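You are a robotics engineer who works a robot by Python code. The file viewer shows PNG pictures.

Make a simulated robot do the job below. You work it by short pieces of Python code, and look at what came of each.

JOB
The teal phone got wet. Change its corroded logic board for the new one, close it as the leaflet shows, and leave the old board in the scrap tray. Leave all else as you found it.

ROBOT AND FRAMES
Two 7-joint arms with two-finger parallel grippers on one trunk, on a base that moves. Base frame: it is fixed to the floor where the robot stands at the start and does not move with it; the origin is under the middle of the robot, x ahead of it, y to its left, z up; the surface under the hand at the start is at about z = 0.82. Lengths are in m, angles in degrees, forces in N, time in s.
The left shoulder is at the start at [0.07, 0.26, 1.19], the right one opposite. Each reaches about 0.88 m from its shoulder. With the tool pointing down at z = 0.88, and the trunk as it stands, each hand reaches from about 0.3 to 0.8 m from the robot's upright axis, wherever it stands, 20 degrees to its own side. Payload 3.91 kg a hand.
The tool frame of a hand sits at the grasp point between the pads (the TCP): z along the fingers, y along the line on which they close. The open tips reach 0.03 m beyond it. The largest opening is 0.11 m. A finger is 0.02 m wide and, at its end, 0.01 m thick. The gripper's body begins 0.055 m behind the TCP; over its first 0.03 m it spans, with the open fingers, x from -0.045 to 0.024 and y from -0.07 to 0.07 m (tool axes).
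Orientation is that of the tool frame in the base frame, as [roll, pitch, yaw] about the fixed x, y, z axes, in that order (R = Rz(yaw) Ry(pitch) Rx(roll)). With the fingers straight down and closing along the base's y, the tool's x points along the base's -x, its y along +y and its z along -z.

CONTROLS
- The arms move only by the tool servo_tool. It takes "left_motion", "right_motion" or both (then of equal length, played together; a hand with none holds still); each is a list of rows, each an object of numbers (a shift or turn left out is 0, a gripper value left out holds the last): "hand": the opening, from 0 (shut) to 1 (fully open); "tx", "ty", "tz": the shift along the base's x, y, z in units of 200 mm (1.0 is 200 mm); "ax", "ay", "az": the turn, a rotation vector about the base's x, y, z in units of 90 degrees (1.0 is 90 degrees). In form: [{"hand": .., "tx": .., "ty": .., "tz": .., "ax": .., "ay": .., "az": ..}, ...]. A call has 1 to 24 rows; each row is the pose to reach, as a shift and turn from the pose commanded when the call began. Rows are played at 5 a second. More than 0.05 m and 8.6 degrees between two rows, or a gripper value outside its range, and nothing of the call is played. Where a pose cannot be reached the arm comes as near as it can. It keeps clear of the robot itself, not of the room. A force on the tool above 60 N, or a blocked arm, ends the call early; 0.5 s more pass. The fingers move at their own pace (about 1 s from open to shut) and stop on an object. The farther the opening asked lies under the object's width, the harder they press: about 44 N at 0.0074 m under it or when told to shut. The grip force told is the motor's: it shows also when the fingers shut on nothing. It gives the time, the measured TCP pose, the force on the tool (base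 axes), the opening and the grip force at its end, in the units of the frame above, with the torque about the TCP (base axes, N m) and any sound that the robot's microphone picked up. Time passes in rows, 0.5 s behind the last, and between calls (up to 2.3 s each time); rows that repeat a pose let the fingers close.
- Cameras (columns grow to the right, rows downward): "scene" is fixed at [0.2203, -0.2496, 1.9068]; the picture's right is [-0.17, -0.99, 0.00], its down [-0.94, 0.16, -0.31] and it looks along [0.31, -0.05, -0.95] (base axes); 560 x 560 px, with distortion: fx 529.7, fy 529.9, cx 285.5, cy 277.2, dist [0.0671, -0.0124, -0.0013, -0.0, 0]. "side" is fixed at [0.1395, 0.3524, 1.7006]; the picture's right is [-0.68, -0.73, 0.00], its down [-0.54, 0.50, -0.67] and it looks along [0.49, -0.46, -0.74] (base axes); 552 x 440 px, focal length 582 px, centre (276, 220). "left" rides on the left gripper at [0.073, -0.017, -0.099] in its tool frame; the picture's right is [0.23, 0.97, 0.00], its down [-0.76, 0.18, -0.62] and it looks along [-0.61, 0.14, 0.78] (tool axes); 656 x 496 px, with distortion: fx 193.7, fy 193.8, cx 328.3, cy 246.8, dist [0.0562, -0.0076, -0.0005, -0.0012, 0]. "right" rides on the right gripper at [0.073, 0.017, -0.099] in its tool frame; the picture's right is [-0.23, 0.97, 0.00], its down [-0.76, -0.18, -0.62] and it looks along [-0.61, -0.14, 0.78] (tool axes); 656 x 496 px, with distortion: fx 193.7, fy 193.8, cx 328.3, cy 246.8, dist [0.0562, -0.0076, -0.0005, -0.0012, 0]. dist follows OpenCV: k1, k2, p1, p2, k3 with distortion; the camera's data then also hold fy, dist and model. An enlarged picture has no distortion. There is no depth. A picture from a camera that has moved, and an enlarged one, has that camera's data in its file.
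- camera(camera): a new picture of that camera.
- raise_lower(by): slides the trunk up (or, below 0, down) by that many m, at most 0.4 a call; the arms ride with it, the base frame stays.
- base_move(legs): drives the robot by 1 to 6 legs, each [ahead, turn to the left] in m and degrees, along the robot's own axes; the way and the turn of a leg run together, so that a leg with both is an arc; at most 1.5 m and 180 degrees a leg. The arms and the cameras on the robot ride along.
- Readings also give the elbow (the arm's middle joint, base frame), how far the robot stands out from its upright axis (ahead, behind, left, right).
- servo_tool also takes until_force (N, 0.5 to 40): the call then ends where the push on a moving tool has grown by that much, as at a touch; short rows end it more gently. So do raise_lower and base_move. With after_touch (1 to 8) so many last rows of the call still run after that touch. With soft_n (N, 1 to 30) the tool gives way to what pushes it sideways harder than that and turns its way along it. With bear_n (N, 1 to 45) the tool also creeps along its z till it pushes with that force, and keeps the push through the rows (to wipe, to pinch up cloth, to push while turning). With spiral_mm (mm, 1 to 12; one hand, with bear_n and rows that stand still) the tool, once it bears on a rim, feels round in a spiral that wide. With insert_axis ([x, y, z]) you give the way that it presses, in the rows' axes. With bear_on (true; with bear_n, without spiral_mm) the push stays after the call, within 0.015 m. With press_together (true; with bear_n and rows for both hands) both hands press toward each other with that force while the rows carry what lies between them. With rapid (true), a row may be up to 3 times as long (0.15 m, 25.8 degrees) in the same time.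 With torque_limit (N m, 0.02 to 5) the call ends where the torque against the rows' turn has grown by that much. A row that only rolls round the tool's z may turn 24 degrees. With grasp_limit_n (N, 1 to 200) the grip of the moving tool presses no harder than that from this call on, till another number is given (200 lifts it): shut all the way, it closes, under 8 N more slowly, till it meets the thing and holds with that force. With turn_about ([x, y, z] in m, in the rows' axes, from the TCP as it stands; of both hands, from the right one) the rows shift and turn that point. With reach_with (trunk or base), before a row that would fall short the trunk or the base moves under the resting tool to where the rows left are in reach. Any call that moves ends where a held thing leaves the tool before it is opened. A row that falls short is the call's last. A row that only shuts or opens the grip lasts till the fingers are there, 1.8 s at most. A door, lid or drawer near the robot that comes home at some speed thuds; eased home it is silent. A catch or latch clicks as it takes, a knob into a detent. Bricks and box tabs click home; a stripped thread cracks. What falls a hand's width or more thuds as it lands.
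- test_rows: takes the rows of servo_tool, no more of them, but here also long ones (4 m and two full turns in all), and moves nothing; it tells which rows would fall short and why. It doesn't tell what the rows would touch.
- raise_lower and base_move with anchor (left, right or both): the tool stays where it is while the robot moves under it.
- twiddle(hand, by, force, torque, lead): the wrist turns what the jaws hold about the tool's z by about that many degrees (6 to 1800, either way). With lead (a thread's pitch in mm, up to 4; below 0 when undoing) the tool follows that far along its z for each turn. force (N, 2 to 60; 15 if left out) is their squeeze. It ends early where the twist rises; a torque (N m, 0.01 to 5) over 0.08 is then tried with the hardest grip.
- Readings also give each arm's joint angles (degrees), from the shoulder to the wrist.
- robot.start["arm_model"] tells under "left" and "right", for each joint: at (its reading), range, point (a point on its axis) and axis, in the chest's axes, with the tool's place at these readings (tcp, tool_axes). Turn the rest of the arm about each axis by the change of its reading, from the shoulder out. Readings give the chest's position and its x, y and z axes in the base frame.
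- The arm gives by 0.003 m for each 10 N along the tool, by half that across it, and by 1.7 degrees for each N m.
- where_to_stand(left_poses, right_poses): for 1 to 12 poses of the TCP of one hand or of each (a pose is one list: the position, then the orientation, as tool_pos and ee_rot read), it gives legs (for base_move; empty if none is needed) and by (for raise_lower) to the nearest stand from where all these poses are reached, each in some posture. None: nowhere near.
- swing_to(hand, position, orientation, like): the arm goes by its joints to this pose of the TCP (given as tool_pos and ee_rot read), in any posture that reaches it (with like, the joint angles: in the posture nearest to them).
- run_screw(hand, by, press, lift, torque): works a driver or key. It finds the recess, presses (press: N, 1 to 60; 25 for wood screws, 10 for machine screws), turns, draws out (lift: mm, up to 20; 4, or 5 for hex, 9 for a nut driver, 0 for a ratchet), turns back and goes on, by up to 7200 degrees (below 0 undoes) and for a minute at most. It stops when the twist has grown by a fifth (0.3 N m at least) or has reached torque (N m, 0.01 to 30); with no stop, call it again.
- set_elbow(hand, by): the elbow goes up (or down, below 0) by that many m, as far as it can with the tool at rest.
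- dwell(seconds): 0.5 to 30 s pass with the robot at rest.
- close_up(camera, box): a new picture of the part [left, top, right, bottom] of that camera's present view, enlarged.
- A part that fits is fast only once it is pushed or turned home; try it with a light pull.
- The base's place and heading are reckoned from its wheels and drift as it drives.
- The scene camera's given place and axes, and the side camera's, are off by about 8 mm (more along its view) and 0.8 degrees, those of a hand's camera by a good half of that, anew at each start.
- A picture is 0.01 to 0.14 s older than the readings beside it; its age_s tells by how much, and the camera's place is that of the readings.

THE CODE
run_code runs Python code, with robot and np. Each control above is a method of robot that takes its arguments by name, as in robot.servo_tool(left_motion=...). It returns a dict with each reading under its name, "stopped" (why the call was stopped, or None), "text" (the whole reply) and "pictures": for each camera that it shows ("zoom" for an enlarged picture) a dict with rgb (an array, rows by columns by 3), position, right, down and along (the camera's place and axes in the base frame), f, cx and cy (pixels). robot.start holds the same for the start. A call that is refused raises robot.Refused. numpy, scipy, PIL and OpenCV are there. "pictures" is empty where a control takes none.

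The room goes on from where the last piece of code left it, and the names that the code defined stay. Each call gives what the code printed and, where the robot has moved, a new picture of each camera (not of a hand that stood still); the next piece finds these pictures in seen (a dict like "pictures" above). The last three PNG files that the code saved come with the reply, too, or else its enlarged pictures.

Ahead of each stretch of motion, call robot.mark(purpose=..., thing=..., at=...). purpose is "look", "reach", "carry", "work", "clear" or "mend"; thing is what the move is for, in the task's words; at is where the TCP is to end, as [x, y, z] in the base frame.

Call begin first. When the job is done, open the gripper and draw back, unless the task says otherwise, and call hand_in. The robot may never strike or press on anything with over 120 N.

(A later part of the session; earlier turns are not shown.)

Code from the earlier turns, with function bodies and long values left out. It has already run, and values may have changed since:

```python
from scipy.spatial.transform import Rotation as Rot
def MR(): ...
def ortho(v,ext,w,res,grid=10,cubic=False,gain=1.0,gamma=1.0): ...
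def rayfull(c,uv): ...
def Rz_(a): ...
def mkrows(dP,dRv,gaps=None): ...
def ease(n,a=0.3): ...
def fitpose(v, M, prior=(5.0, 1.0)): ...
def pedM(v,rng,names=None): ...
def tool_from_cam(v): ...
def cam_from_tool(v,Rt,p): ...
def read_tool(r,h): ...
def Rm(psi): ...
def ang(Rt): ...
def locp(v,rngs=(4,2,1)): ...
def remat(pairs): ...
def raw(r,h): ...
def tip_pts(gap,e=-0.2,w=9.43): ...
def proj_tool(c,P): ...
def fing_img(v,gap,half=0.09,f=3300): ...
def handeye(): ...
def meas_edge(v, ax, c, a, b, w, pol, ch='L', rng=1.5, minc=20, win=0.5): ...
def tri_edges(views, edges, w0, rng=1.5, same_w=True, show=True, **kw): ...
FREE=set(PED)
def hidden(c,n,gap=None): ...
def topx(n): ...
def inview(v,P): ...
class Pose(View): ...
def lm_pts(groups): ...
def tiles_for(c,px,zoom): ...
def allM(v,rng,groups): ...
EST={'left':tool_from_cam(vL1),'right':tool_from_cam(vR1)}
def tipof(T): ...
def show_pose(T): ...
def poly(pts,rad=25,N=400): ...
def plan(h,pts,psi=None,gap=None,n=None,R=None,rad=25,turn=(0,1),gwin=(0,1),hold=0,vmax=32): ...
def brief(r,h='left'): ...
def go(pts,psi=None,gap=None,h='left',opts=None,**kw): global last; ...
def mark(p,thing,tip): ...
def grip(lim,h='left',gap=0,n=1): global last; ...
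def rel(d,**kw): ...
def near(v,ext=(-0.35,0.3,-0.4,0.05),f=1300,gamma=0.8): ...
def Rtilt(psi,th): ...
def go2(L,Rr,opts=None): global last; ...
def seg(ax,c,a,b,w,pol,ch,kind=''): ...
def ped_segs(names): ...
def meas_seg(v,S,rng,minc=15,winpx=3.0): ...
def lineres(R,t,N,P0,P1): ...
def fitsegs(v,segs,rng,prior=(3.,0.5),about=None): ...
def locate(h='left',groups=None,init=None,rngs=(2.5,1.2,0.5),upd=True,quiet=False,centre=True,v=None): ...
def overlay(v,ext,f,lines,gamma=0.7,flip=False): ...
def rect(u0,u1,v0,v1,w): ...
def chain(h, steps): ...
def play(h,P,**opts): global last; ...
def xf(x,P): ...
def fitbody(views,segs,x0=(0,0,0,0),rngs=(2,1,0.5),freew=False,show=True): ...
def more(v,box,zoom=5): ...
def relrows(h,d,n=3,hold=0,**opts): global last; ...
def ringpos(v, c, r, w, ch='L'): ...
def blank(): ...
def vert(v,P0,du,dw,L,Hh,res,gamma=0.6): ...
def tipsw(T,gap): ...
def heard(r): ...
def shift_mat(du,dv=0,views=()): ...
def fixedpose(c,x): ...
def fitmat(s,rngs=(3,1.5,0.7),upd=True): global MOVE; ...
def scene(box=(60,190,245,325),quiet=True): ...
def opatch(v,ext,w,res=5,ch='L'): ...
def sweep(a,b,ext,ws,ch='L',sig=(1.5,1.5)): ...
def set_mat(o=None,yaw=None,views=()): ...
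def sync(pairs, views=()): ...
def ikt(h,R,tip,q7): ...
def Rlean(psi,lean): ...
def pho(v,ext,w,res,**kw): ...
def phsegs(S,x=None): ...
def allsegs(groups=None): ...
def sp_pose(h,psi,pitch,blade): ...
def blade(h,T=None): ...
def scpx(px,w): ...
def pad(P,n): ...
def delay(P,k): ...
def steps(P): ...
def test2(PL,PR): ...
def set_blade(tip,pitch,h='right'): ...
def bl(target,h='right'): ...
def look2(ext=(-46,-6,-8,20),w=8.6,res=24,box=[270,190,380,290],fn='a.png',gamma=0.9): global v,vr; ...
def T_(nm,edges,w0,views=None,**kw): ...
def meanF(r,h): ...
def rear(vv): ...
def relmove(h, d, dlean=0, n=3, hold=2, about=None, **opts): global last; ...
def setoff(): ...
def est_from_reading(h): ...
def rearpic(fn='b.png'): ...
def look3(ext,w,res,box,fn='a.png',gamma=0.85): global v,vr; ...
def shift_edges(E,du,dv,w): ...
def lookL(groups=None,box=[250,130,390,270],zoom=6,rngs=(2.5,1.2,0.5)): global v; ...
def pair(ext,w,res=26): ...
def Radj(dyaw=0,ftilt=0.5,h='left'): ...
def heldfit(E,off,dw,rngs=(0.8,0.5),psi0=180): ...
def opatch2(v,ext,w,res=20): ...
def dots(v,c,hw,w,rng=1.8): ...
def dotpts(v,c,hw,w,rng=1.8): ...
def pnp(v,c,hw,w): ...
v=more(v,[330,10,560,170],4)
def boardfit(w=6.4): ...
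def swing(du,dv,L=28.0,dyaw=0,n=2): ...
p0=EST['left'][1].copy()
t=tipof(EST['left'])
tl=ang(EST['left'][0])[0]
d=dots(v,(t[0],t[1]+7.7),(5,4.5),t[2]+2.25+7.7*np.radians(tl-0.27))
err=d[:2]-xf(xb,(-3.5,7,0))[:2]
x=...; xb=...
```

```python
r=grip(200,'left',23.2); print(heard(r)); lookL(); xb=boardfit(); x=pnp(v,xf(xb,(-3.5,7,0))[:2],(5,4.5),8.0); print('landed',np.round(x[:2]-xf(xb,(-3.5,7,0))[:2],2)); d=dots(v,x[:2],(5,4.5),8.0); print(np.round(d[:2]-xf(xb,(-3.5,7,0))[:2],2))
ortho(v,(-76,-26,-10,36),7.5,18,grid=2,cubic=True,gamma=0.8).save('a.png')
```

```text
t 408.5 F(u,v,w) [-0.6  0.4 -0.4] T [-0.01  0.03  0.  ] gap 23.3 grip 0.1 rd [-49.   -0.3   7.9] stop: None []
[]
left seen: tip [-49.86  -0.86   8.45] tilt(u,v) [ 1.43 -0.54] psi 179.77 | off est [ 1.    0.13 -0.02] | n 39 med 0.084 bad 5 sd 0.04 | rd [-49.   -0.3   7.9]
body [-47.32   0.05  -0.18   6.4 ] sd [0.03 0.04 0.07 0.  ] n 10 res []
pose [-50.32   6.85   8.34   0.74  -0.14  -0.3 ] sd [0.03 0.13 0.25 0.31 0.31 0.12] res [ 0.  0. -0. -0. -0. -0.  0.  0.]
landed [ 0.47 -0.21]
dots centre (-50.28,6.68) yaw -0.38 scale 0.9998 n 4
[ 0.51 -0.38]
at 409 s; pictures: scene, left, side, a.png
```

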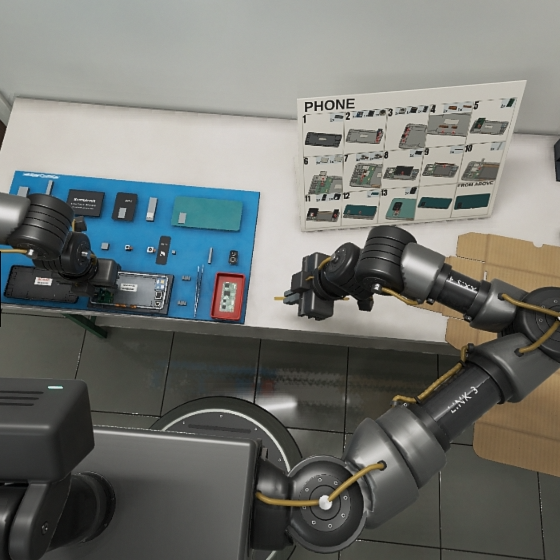

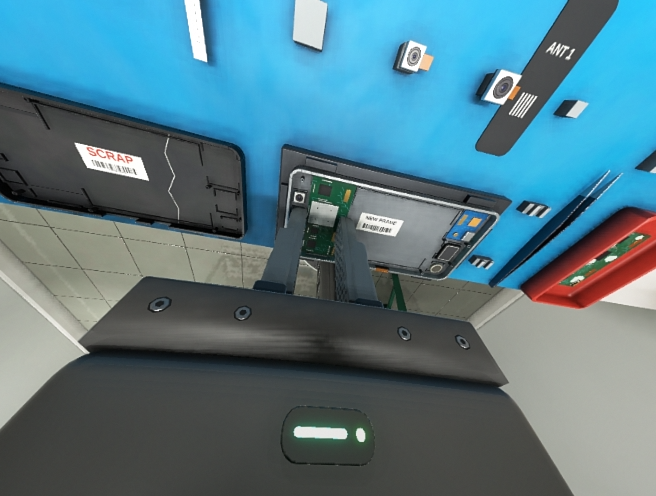

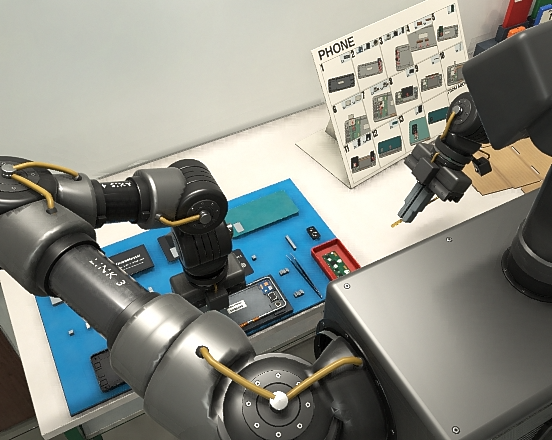

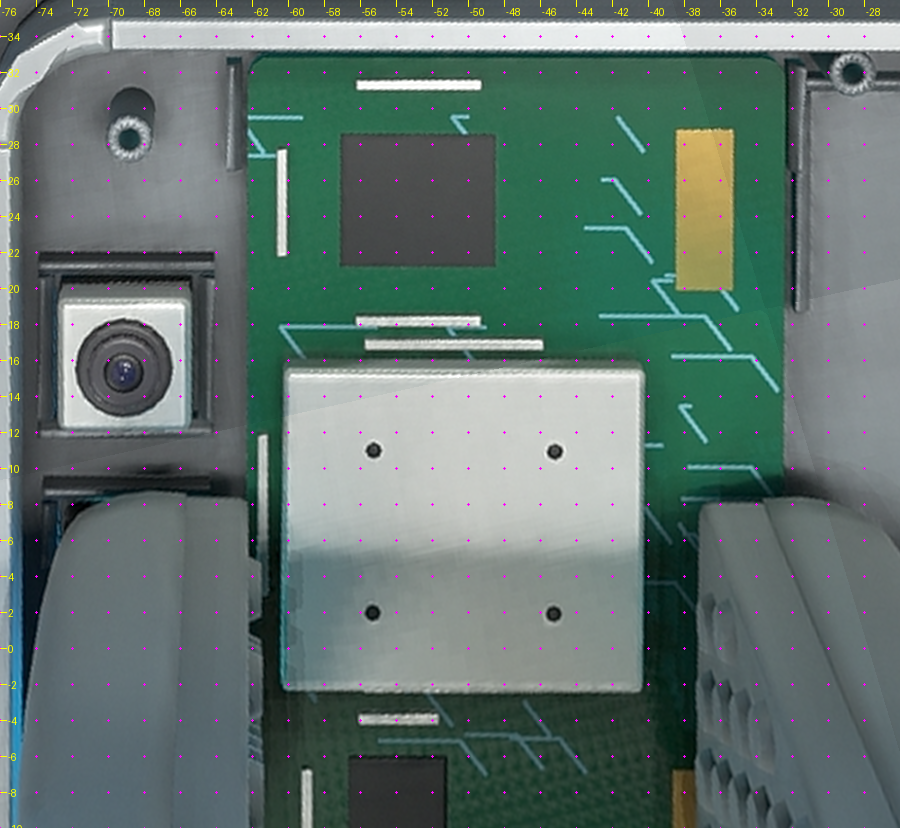

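```python
def press(c,top,force=7,gap=3,psi=-180,lift=2.6,over=4.5,via=None,n1=5,**kw):
    t=tipof(EST['left']); hi=max(t[2],top+0.33)+lift
    P=chain('left',[dict(pts=[(t[0],t[1],hi)]+(via or [])+[(c[0],c[1],hi)],psi=psi,gap=gap,n=n1,rad=2,gwin=(0.3,1.0),hold=1),dict(pts=[(c[0],c[1],top+0.33-over)],n=4,gap=gap)])
    r=play('left',P,until_force=force,**kw); print(heard(r))
    EST['left']=(P[1][0],np.array([c[0],c[1],top+0.5])-30*P[1][0][:,2]); return r
mark('work','large shield, press home',(-50.6,6.6,8.3))
r=press((-50.6,6.6),8.0)
lookL(); xb=boardfit()
ortho(v,(-76,-26,-10,36),7.5,18,grid=2,cubic=True,gamma=0.8).save('a.png')
```

```text
t 411.1 F(u,v,w) [-1.1 -0.1  1.5] T [-0.02  0.02  0.01] gap 3.2 grip 0.0 rd [-50.4   6.2   8. ] stop: stopped in row 10 (left hand): the force on the tool changed by as much as was asked; the commanded pose now lies on the row's line, as far along as the tool got ['heard: snap', "stopped in row 10 (left hand): the force on the tool changed by as much as was asked; the commanded pose now lies on the row's line, as far along as the tool got"]
['heard: snap']
left seen: tip [-51.7    6.89   8.59] tilt(u,v) [-0.21  0.04] psi -179.62 | off est [-1.1   0.29  0.09] | n 44 med 0.079 bad 5 sd 0.03 | rd [-50.4   6.2   8. ]
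body [-47.13   0.04  -0.11   6.4 ] sd [0.12 0.04 0.28 0.  ] n 7 res []
at 411 s; pictures: scene, left, side, a.png
```

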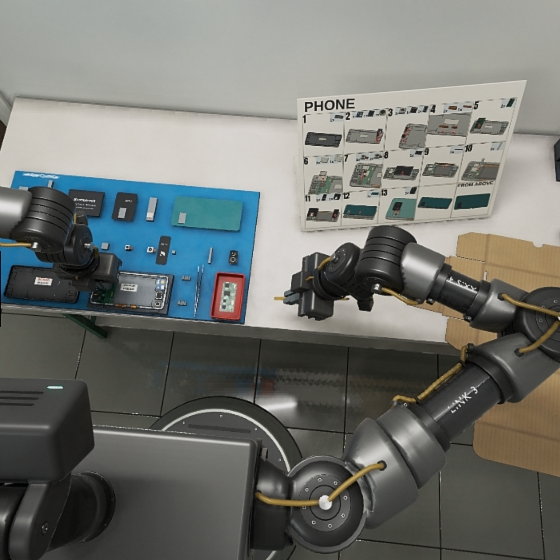

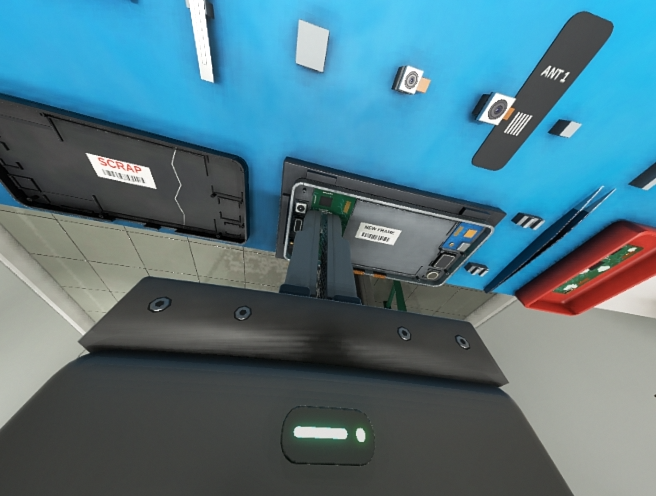

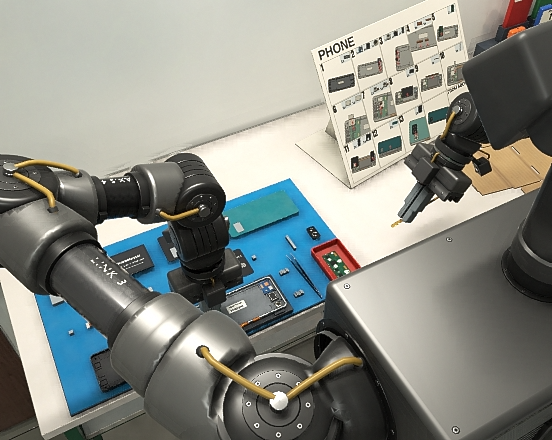

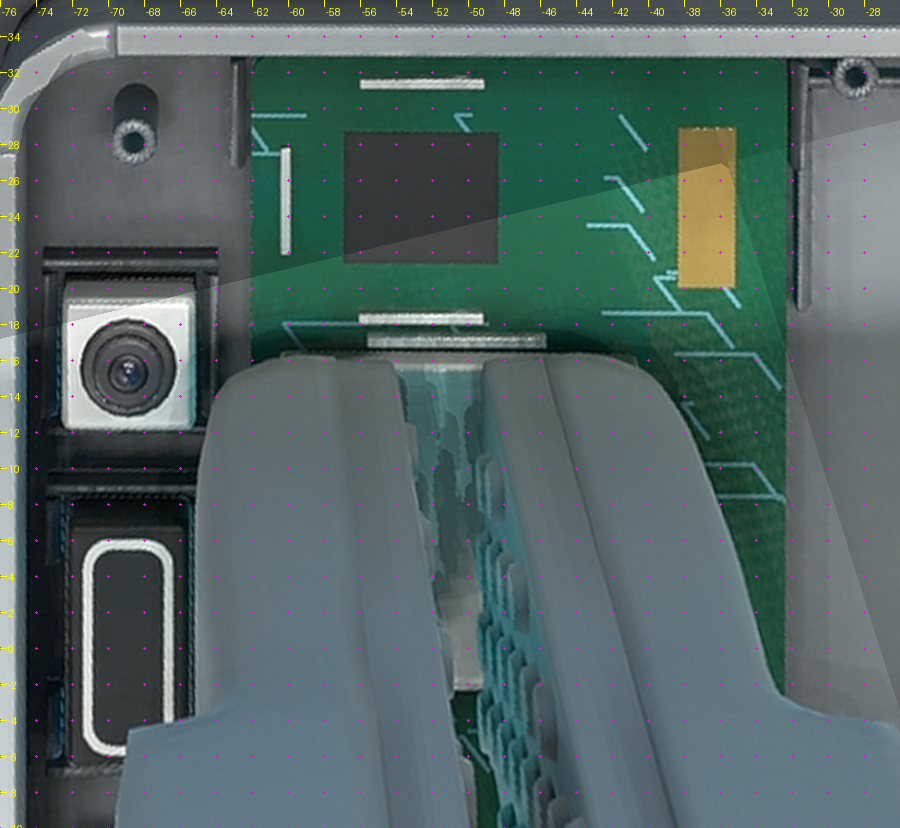

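```python
FREE.add('shL')
mark('reach','small shield',(10,169.3,0.9))
P=plan('left',[(-51.7,6.9,22),(10,169.3,22),(10,169.3,3.2)],psi=-180,gap=17.6,n=14,rad=12,gwin=(0.1,0.6),hold=1)
r=play('left',P)
lookL(box=[270,160,380,243]); x=pnp(v,(10,177),(3.5,3),1.6); print(tipof(EST['left']))
ortho(v,(-15,35,158,228),0,12,grid=5,cubic=True,gamma=0.9).save('a.png')
```

```text
t 414.2 F(u,v,w) [0.2 0.2 0.5] T [0.01 0.04 0.02] gap 17.7 grip 0.1 rd [ 12.8 170.7   2.6] stop: None []
left seen: tip [ 11.68 169.63   1.94] tilt(u,v) [-0.52  0.18] psi 179.93 | off est [ 1.68  0.33 -1.26] | n 13 med 0.032 bad 0 sd 0.20 | rd [ 12.8 170.7   2.6]
pose [  9.41 176.95   2.85  -0.34 -13.12   0.53] sd [0.03 0.19 0.33 0.42 0.42 0.19] res [ 0.    0.    0.01 -0.01 -0.01 -0.   -0.    0.  ]
[ 11.685  169.6341   1.9419]
at 415 s; pictures: scene, left, side, a.png
```

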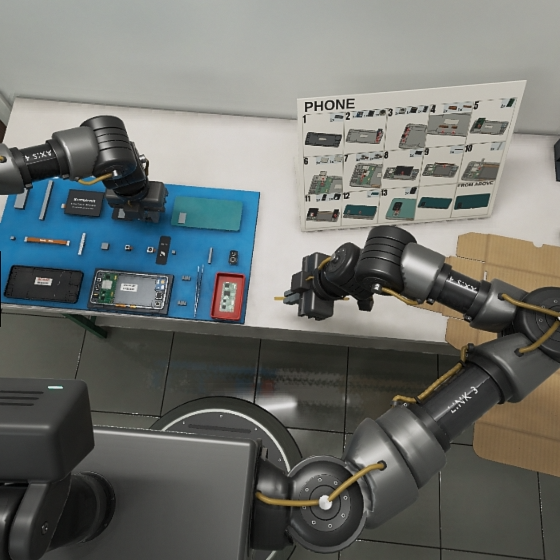

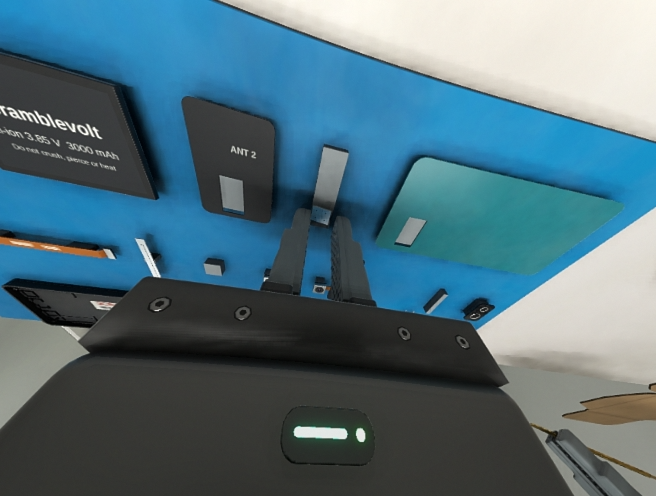

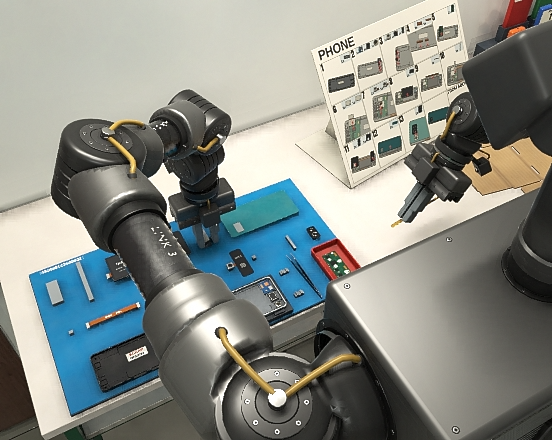

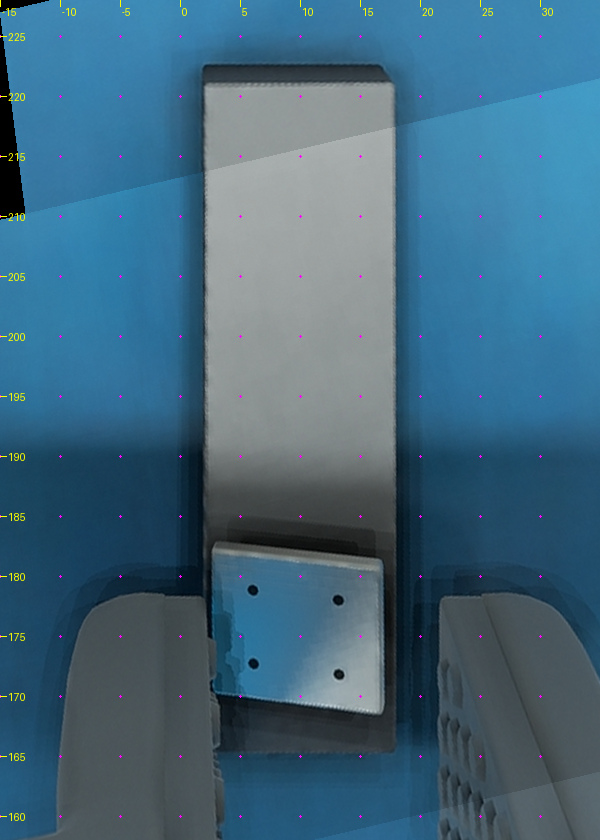

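```python
mark('mend','small shield, finger off its edge',(9.7,169.4,1.0))
r=go([(9.6,169.4,2.2)],gap=21,n=3,hold=1)
lookL(box=[270,160,380,243]); x=pnp(v,(9.7,177),(3.5,3),1.6); print(tipof(EST['left']))
ortho(v,(-15,35,158,198),0,16,grid=5,cubic=True,gamma=0.9).save('a.png')
```

```text
t 415.6 F(u,v,w) [-0.1 -0.3  0.2] T [-0.01  0.03  0.  ] gap 21.2 grip 0.0 rd [  9.7 169.5   3.1] stop: None []
left seen: tip [  9.55 169.45   2.84] tilt(u,v) [-0.37  0.23] psi 179.87 | off est [-0.05  0.05  0.64] | n 13 med 0.012 bad 0 sd 0.18 | rd [  9.7 169.5   3.1]
pose [  9.94 177.18   1.89  -0.08  -0.06   0.47] sd [0.04 0.19 0.34 0.43 0.44 0.19] res [ 0. -0.  0.  0. -0.  0. -0. -0.]
[  9.5546 169.4492   2.8421]
at 416 s; pictures: scene, left, side, a.png
```

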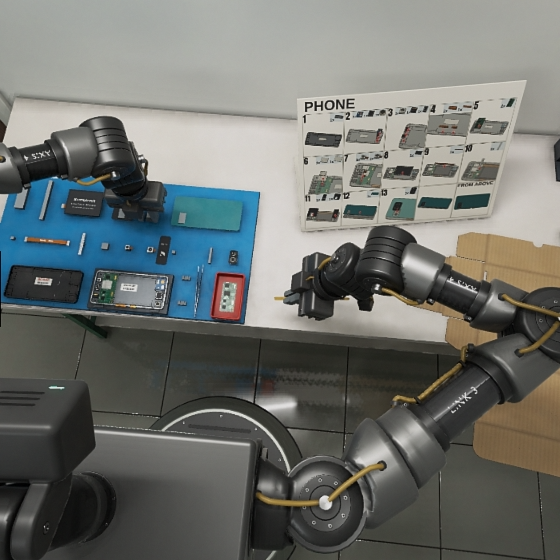

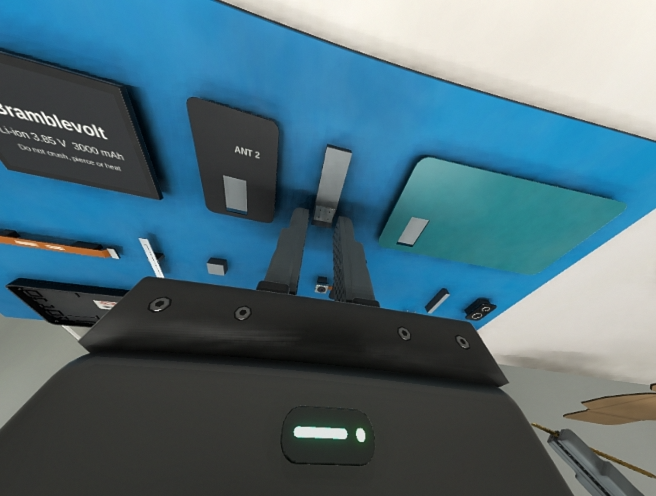

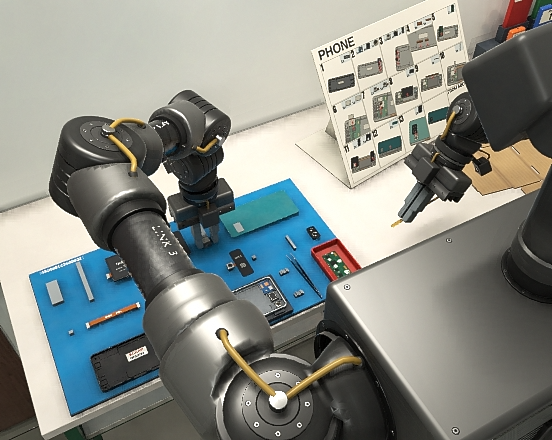

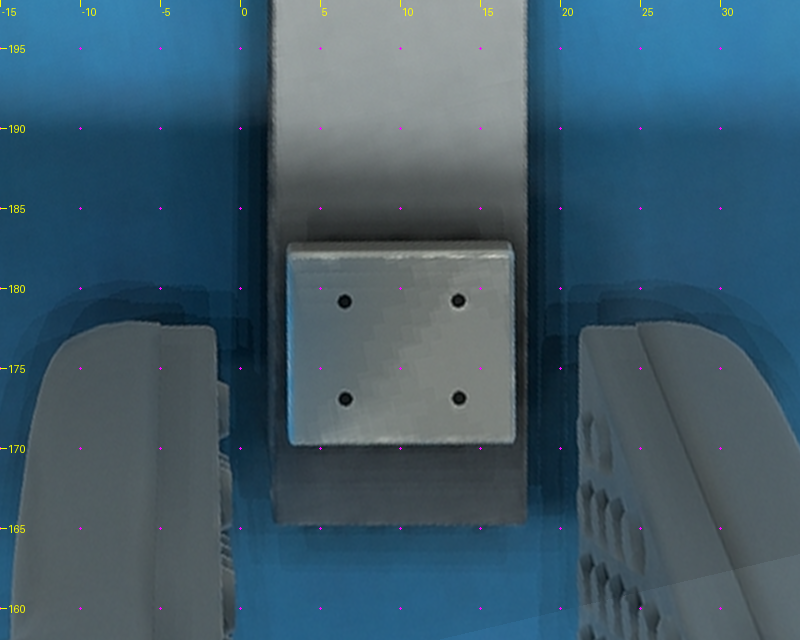

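```python
mark('reach','small shield',(9.95,169.5,0.9))
r=go([(9.95,169.5,1.0)],gap=17.6,n=3,hold=1)
lookL(box=[270,160,380,243]); x=pnp(v,(9.9,177),(3.5,3),1.6); t=tipof(EST['left']); print(t, x[2]-t[2])
if 0.45<t[2]<1.25 and abs(t[0]-x[0])<1.0:
    r=grip(7.5)
    lookL(box=[270,160,380,243]); x=pnp(v,(9.9,177),(3.5,3),1.6); t=tipof(EST['left']); print(t, x[:3]-t)
ortho(v,(-15,35,158,198),1.6,16,grid=5,cubic=True,gamma=0.9).save('a.png')
```

```text
t 416.8 F(u,v,w) [ 0.4  0.1 -0.2] T [0.01 0.05 0.  ] gap 17.8 grip 0.1 rd [ 10.8 169.3   1.1] stop: None []
left seen: tip [ 10.6  169.12   1.12] tilt(u,v) [-0.35  0.24] psi 179.93 | off est [ 0.65 -0.38  0.12] | n 13 med 0.016 bad 0 sd 0.19 | rd [ 10.8 169.3   1.1]
pose [  9.96 177.14   1.85  -0.04   0.03   0.54] sd [0.03 0.19 0.34 0.43 0.44 0.19] res [ 0.  0. -0. -0. -0. -0.  0.  0.]
[ 10.6027 169.1206   1.1219] 0.7286814973452505
t 417.8 F(u,v,w) [-0.3 -0.7  0.6] T [0.02 0.02 0.01] gap 13.2 grip 10.3 rd [ 11.  169.8   0.9] stop: None []
left seen: tip [ 10.71 169.57   0.92] tilt(u,v) [-0.39  0.25] psi 179.94 | off est [ 0.11  0.45 -0.2 ] | n 13 med 0.019 bad 0 sd 0.19 | rd [ 11.  169.8   0.9]
pose [ 10.85 177.04   3.46  -0.16   6.62   0.02] sd [0.03 0.19 0.33 0.4  0.4  0.18] res [ 0.01  0.    0.    0.   -0.01 -0.   -0.01 -0.  ]
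[ 10.7142 169.5742   0.9204] [0.1355 7.4642 2.5354]
at 418 s; pictures: scene, left, side, a.png
```

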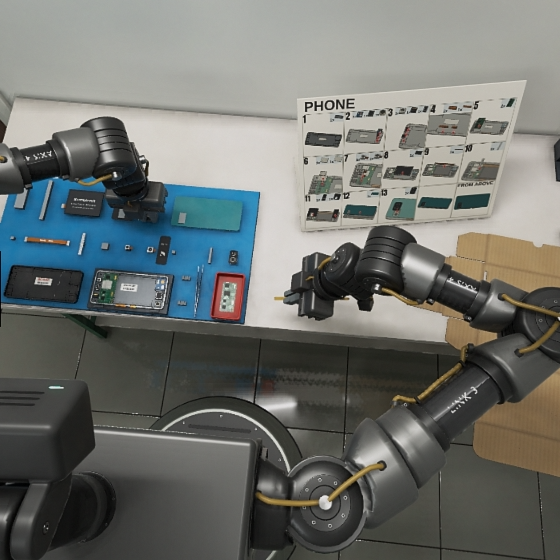

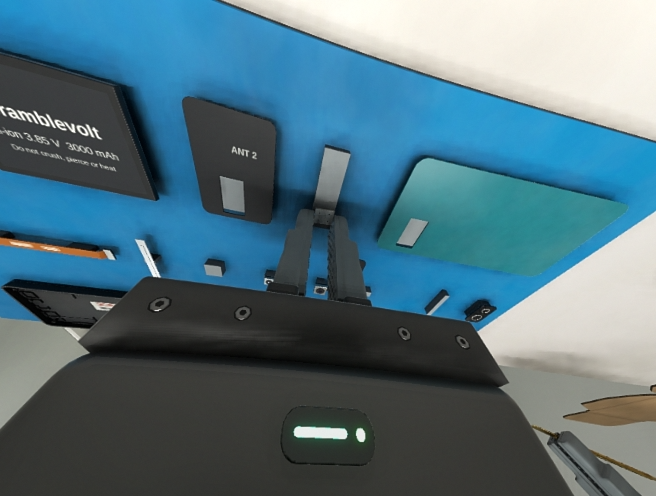

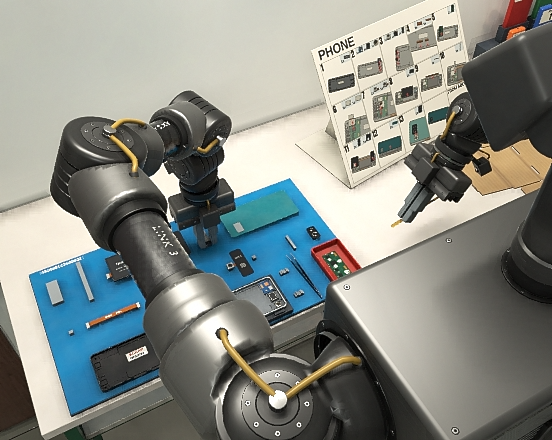

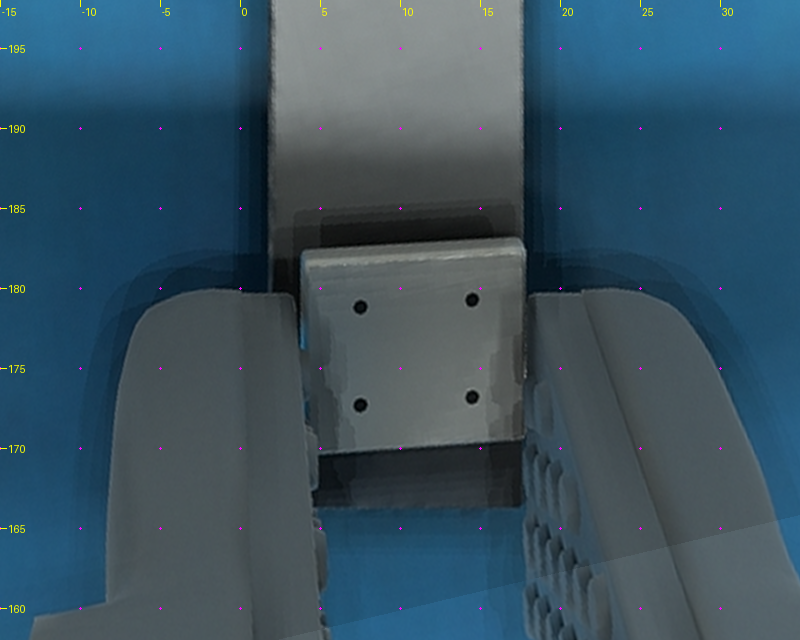

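```python
mark('mend','small shield, pinch anew',tipof(EST['left']))
r=grip(12,'left',17.0)
lookL(box=[270,160,380,243]); x=pnp(v,(10.7,177),(3.5,3),1.6); t=tipof(EST['left']); print(t, x[:3]-t)
ortho(v,(-15,35,158,198),1.6,16,grid=5,cubic=True,gamma=0.9).save('b.png')
if abs(x[4])<1.5 and t[2]>0.3 and x[2]-t[2]>0.3:
    r=grip(12)
    lookL(box=[270,160,380,243]); x=pnp(v,(10.7,177),(3.5,3),1.6); t=tipof(EST['left']); print(t, x[:3]-t)
ortho(v,(-15,35,158,198),1.6,16,grid=5,cubic=True,gamma=0.9).save('a.png')
```

```text
t 418.4 F(u,v,w) [ 0.6 -0.  -0.6] T [0.01 0.01 0.  ] gap 17.5 grip 0.1 rd [  8.8 169.3   0.2] stop: None []
left seen: tip [  9.77 169.64   0.79] tilt(u,v) [-0.35  0.26] psi 179.94 | off est [-0.95  0.07 -0.13] | n 13 med 0.011 bad 0 sd 0.18 | rd [  8.8 169.3   0.2]
pose [ 10.19 177.24   1.97  -0.01   0.1   -0.03] sd [0.04 0.19 0.34 0.42 0.43 0.19] res [ 0.  0. -0. -0. -0. -0.  0.  0.]
[  9.769  169.6419   0.7943] [0.4218 7.5959 1.1719]
t 419.2 F(u,v,w) [-0.6 -0.7 -0.1] T [-0.01 -0.01  0.02] gap 13.4 grip 8.9 rd [  9.4 169.3   0.3] stop: None []
left seen: tip [ 10.55 168.98   0.69] tilt(u,v) [-0.37  0.14] psi 179.90 | off est [ 0.78 -0.66 -0.11] | n 13 med 0.017 bad 0 sd 0.19 | rd [  9.4 169.3   0.3]
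pose [ 10.57 176.34   1.87  -0.14  -0.04  -0.1 ] sd [0.03 0.19 0.34 0.43 0.43 0.19] res [ 0. -0. -0.  0. -0.  0.  0. -0.]
[ 10.5485 168.982    0.6893] [0.0247 7.354  1.1798]
at 419 s; pictures: scene, side, b.png, a.png
```

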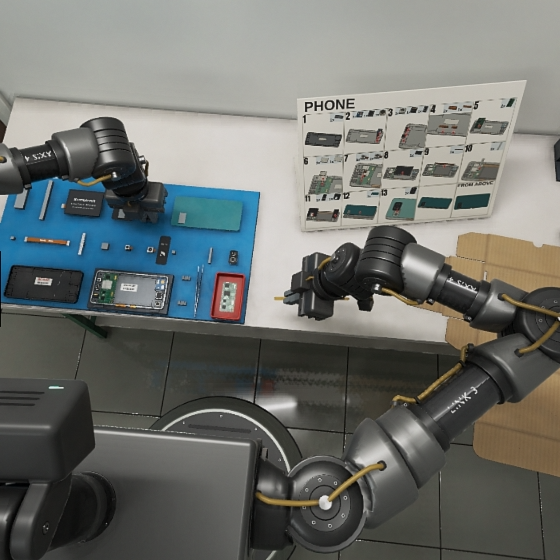

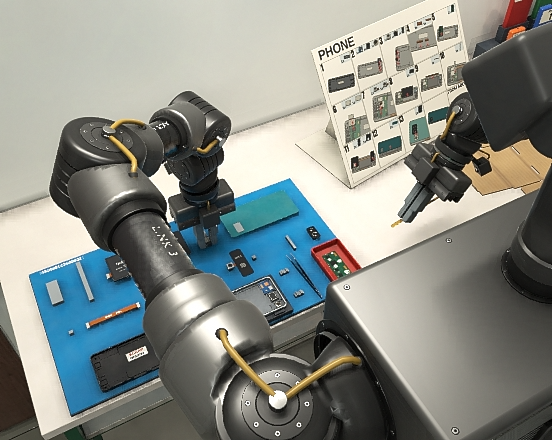

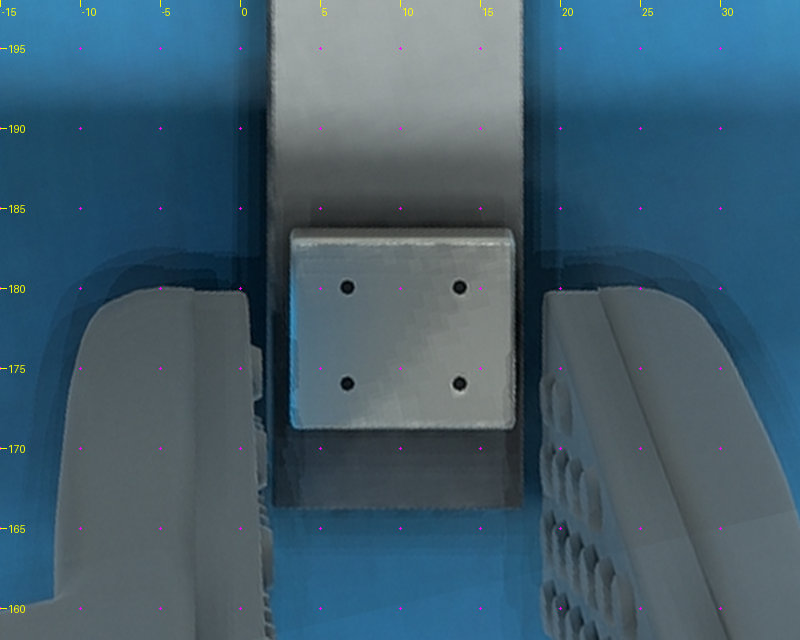

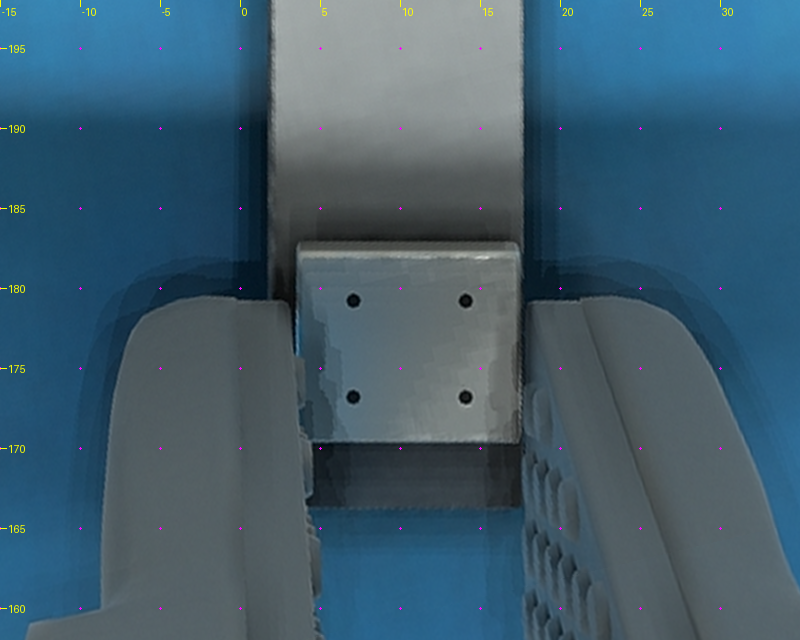

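```python
mark('carry','small shield, onto the new board',(-52.5,17.3,9.8))
P=plan('left',[(10.5,169,20),(-52.5,17.3,23),(-52.5,17.3,12.3)],psi=-180,n=14,rad=11,hold=1)
r=play('left',P)
def chk(hw,off,dw,seat):
    lookL(); xb=boardfit(); t=tipof(EST['left']); x=pnp(v,(t[0]+off[0],t[1]+off[1]),hw,t[2]+dw); d=dots(v,x[:2],hw,t[2]+dw)
    err=d[:2]-xf(xb,(seat[0],seat[1],0))[:2]; print('from tip',np.round(x[:3]-t,2),'error',np.round(err,2),round(d[2]-xb[2],2)); return err,xb
err,xb=chk((3.5,3),(0,7.25),1.0,(-5.5,24.5))
ortho(v,(-76,-26,-6,38),7.5,18,grid=2,cubic=True,gamma=0.8).save('a.png')
```

```text
t 422.3 F(u,v,w) [0.1 0.9 0.4] T [-0.01  0.01 -0.01] gap 13.4 grip 9.8 rd [-51.2  17.4  12.2] stop: None []
left seen: tip [-53.63  16.81  12.68] tilt(u,v) [0.21 0.03] psi 179.90 | off est [-1.13 -0.49  0.38] | n 47 med 0.112 bad 7 sd 0.05 | rd [-51.2  17.4  12.2]
body [-46.9    0.26  -0.66   6.4 ] sd [0.14 0.05 0.33 0.  ] n 3 res []
pose [-53.63  24.16  13.91   0.76  -0.25  -0.  ] sd [0.04 0.19 0.34 0.42 0.43 0.19] res [-0.  0.  0. -0.  0. -0. -0. -0.]
dots centre (-53.60,24.04) yaw -0.12 scale 0.9991 n 4
from tip [0.01 7.35 1.23] error [-1.48 -0.79] 0.55
at 422 s; pictures: scene, left, side, a.png
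```

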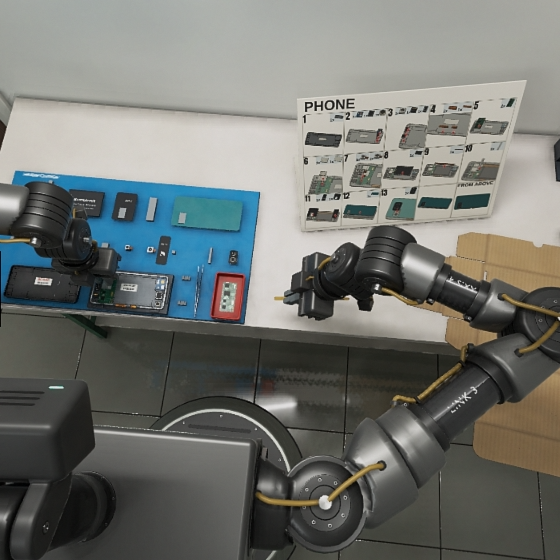

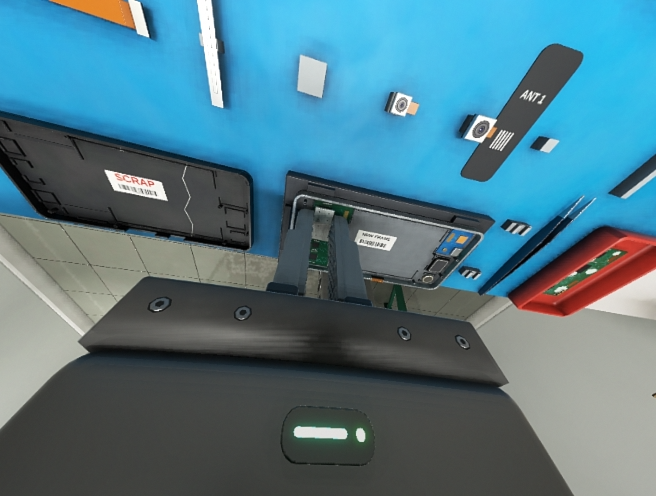

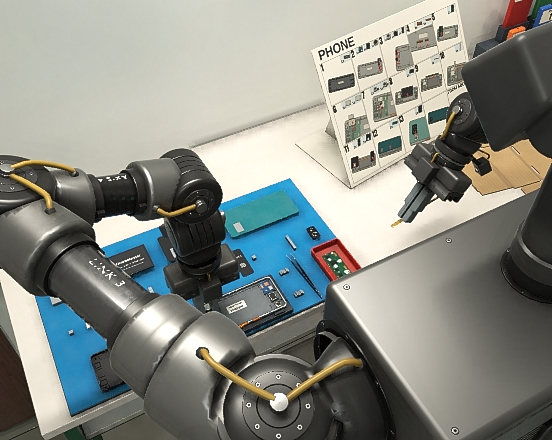

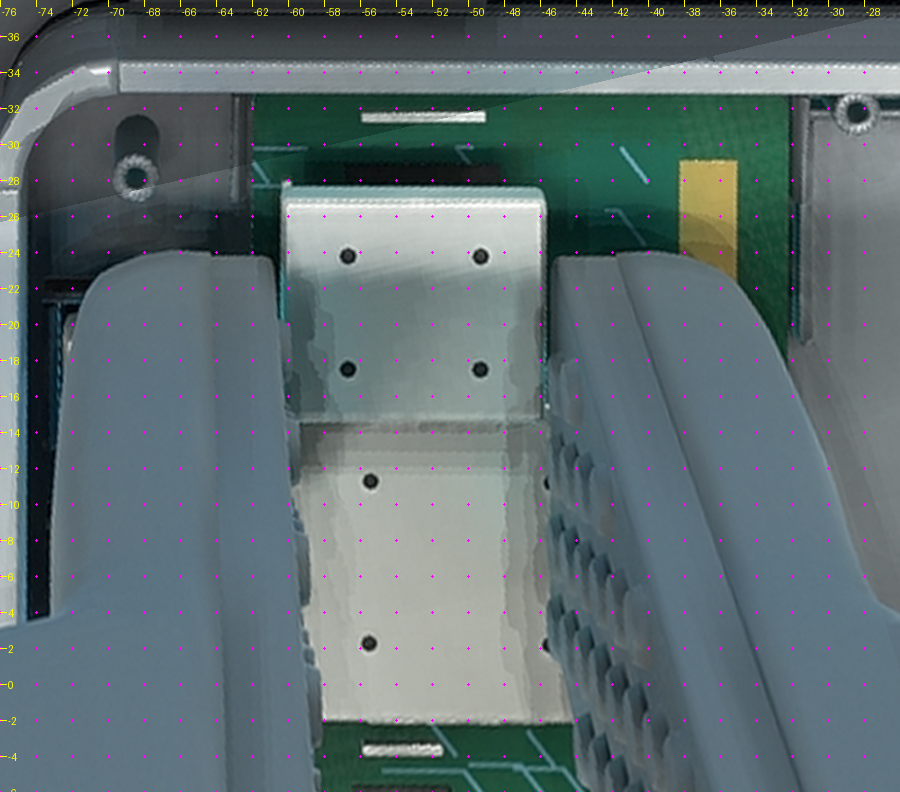

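```python
def guideS():
    a=[meas_edge(v,0,-56.0,31.35,31.7,7.5,1,'R',rng=0.9),meas_edge(v,0,-49.05,31.35,31.7,7.5,-1,'R',rng=0.9),meas_edge(v,1,29.15,-37.7,-35.7,7.5,-1,'R',rng=0.9),meas_edge(v,1,31.27,-55,-50,7.5,1,'R',rng=0.6,win=0.3)]
    return np.array([np.nan if m is None else m[1] for m in a])
g0=guideS(); print(g0)
r=go([tipof(EST['left'])+[1.15,0.58,-2.8]],n=3,hold=1)
lookL(); g=guideS()-g0; print(g); t=tipof(EST['left']); d=dots(v,(t[0],t[1]+7.25),(3.5,3),t[2]+1.05)
seat=np.array([-52.53+np.nanmean(g[:2]),24.72+np.nanmean(g[2:])]); err=d[:2]-seat; print('error',np.round(err,2),d[2])
if -0.25<err[0]<0.9 and abs(err[1])<0.35:
    r=grip(200,'left',17.0); print(heard(r)); lookL(); g=guideS()-g0; seat=np.array([-52.53+np.nanmean(g[:2]),24.72+np.nanmean(g[2:])]); x=pnp(v,seat,(3.5,3),8.0); print('landed',np.round(x[:2]-seat,2))
ortho(v,(-76,-26,-6,38),7.5,18,grid=2,cubic=True,gamma=0.8).save('a.png')
```

```text
[ 0.1059  0.0137 -0.0564 -0.0567]
t 423.2 F(u,v,w) [-0.3 -0.5 -0.6] T [-0.03  0.02 -0.01] gap 13.4 grip 8.9 rd [-51.6  18.1  10.2] stop: None []
left seen: tip [-51.81  17.02  10.07] tilt(u,v) [0.08 0.19] psi 179.73 | off est [ 0.68 -0.37  0.19] | n 45 med 0.095 bad 7 sd 0.03 | rd [-51.6  18.1  10.2]
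[ 0.4369  0.4544 -0.0233  0.0164]
dots centre (-51.76,24.28) yaw -0.22 scale 0.9989 n 4
error [ 0.32 -0.44] -0.22476929282520947
at 423 s; pictures: scene, side, a.png
```

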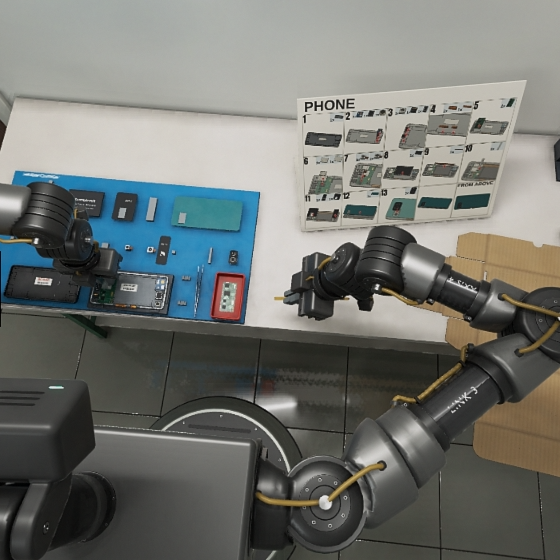

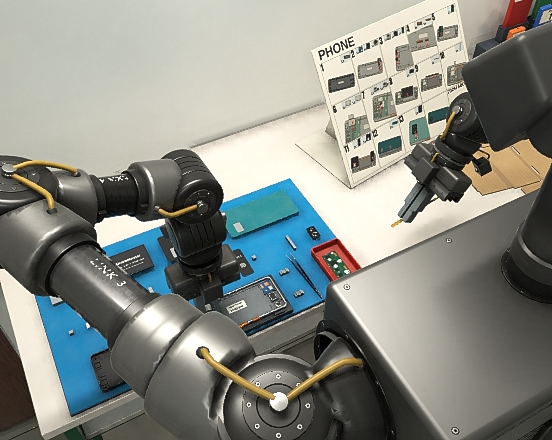

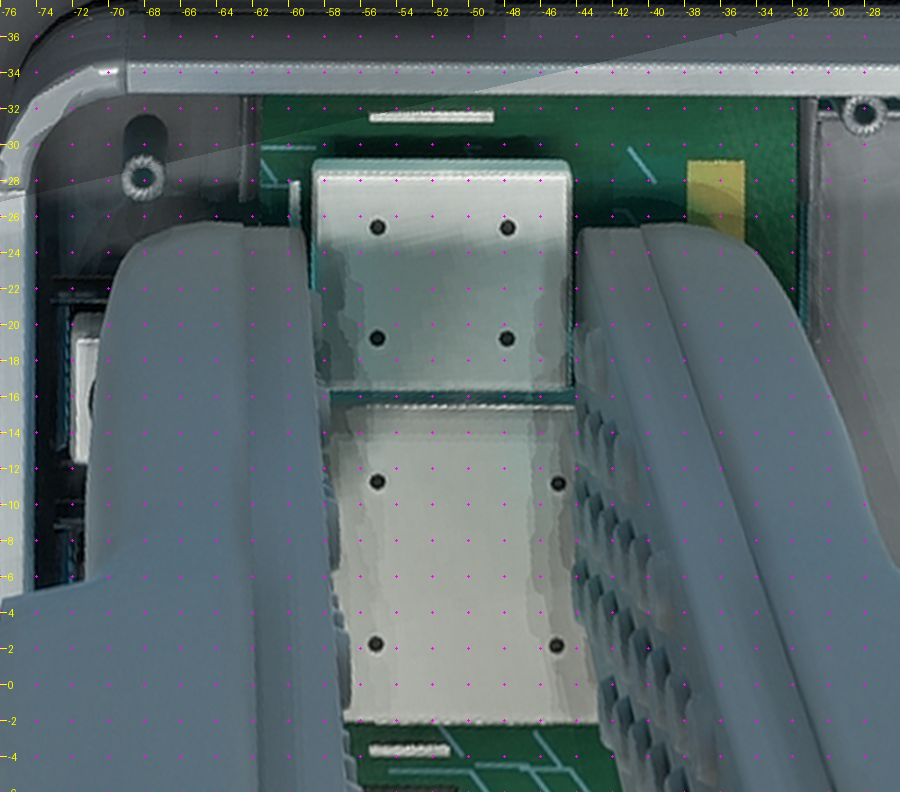

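```python
r=grip(200,'left',17.0); print(heard(r)); lookL(); g=guideS()-g0; seat=np.array([-52.53+np.nanmean(g[:2]),24.72+np.nanmean(g[2:])]); x=pnp(v,seat,(3.5,3),8.0); print('landed',np.round(x[:2]-seat,2)); x2=pnp(v,seat+[2,-17.5],(5,4.5),8.0); print(x[:3]-x2[:3])
ortho(v,(-76,-26,-6,38),7.5,18,grid=2,cubic=True,gamma=0.8).save('a.png')
```

```text
t 423.8 F(u,v,w) [-0.5 -0.   0.1] T [ 0.01 -0.02  0.04] gap 17.4 grip 0.0 rd [-51.5  18.3  10.2] stop: None []
[]
left seen: tip [-51.8   17.18   9.98] tilt(u,v) [0.08 0.19] psi 179.73 | off est [ 0.01  0.16 -0.09] | n 45 med 0.089 bad 8 sd 0.03 | rd [-51.5  18.3  10.2]
pose [-51.97  24.46   8.19   0.69  -0.03  -0.18] sd [0.03 0.19 0.35 0.43 0.44 0.19] res [ 0. -0. -0.  0. -0.  0.  0. -0.]
landed [ 0.11 -0.25]
pose [-50.1    7.04   8.07   0.14   0.1   -0.64] sd [0.03 0.17 0.25 0.24 0.25 0.13] res [ 0.  0. -0. -0. -0. -0.  0.  0.]
[-1.8693 17.412   0.1156]
at 424 s; pictures: scene, left, side, a.png
```

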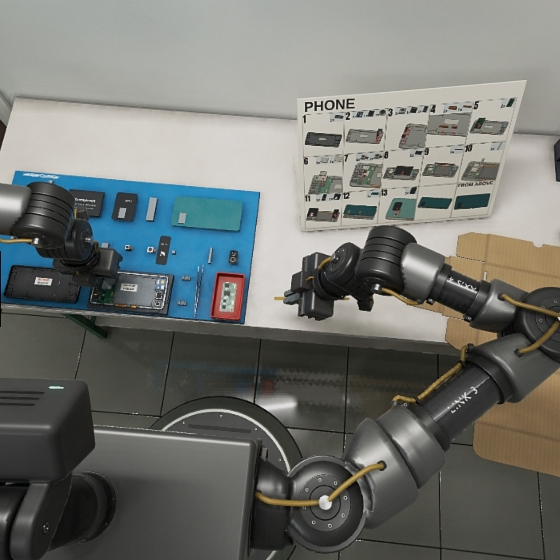

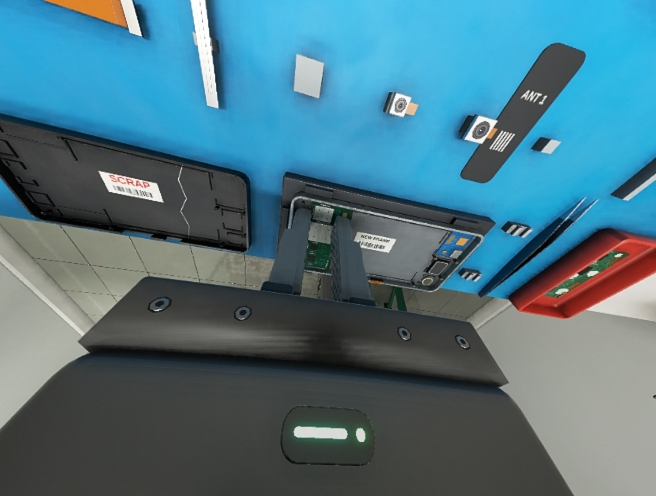

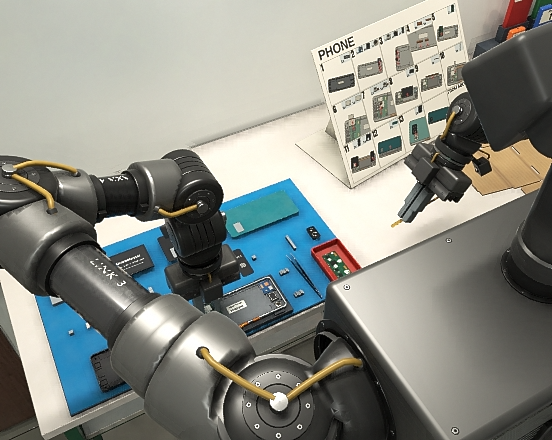

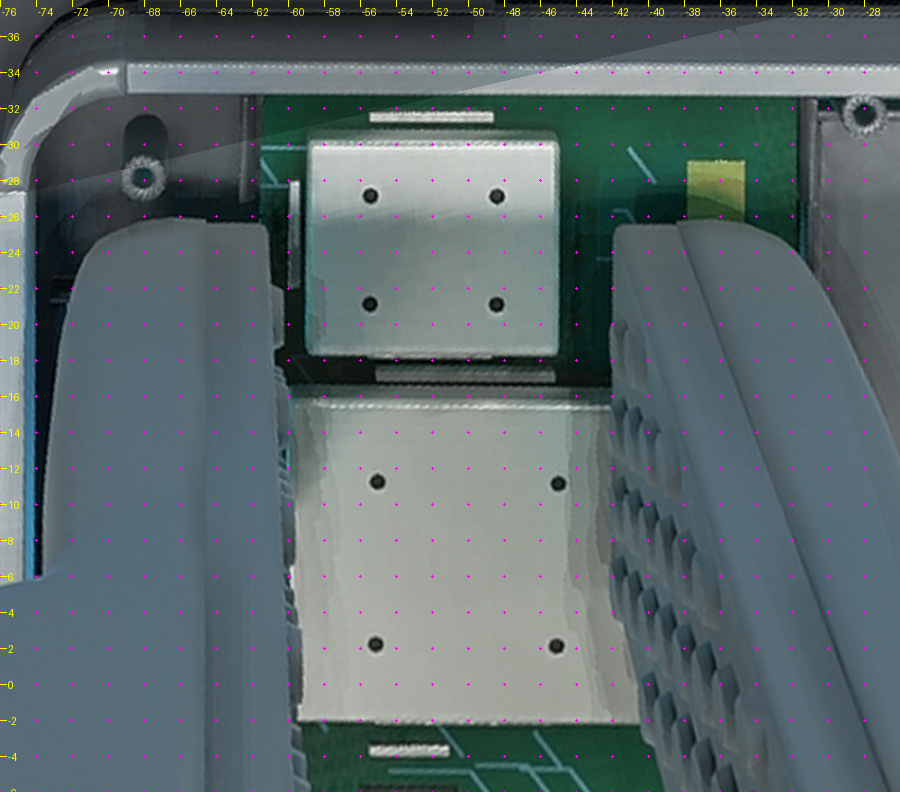

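```python
def pressR(c,top,R,force=7,gap=3,lift=1.5,over=4.5,n1=5,hi=None,**kw):
    t=tipof(EST['left']); hi=hi or max(t[2],top+0.33)+lift
    P=chain('left',[dict(pts=[(t[0],t[1],hi),(c[0],c[1],hi)],R=R,gap=gap,n=n1,rad=2,gwin=(0.2,1.0),hold=1),dict(pts=[(c[0],c[1],top+0.33-over)],n=4,gap=gap)])
    r=play('left',P,until_force=force,**kw); print(heard(r))
    EST['left']=(P[1][0],np.array([c[0],c[1],top+0.5])-30*P[1][0][:,2]); return r
def Rt(psi,tu=0,tv=0): return Rot.from_rotvec(np.radians([tu,tv,0])).as_matrix()@Rm(psi)
mark('work','small shield, press home',(-51.4,17,8.8))
r=pressR((-51.4,17.0),8.5,Rt(-180,-3),n1=3,lift=0.6)
lookL(); ortho(v,(-76,-26,-6,38),7.5,18,grid=2,cubic=True,gamma=0.8).save('a.png')
```

```text
t 426.0 F(u,v,w) [-1.   0.2  1.5] T [0.02 0.06 0.01] gap 2.9 grip 0.1 rd [-50.1  18.5   8.9] stop: stopped in row 8 (left hand): the force on the tool changed by as much as was asked; the commanded pose now lies on the row's line, as far along as the tool got ['heard: snap', "stopped in row 8 (left hand): the force on the tool changed by as much as was asked; the commanded pose now lies on the row's line, as far along as the tool got"]
['heard: snap']
left seen: tip [-51.81  17.76   9.01] tilt(u,v) [-2.77 -0.01] psi 179.88 | off est [-0.41  0.76  0.01] | n 42 med 0.093 bad 9 sd 0.03 | rd [-50.1  18.5   8.9]
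at 426 s; pictures: scene, left, side, a.png
```

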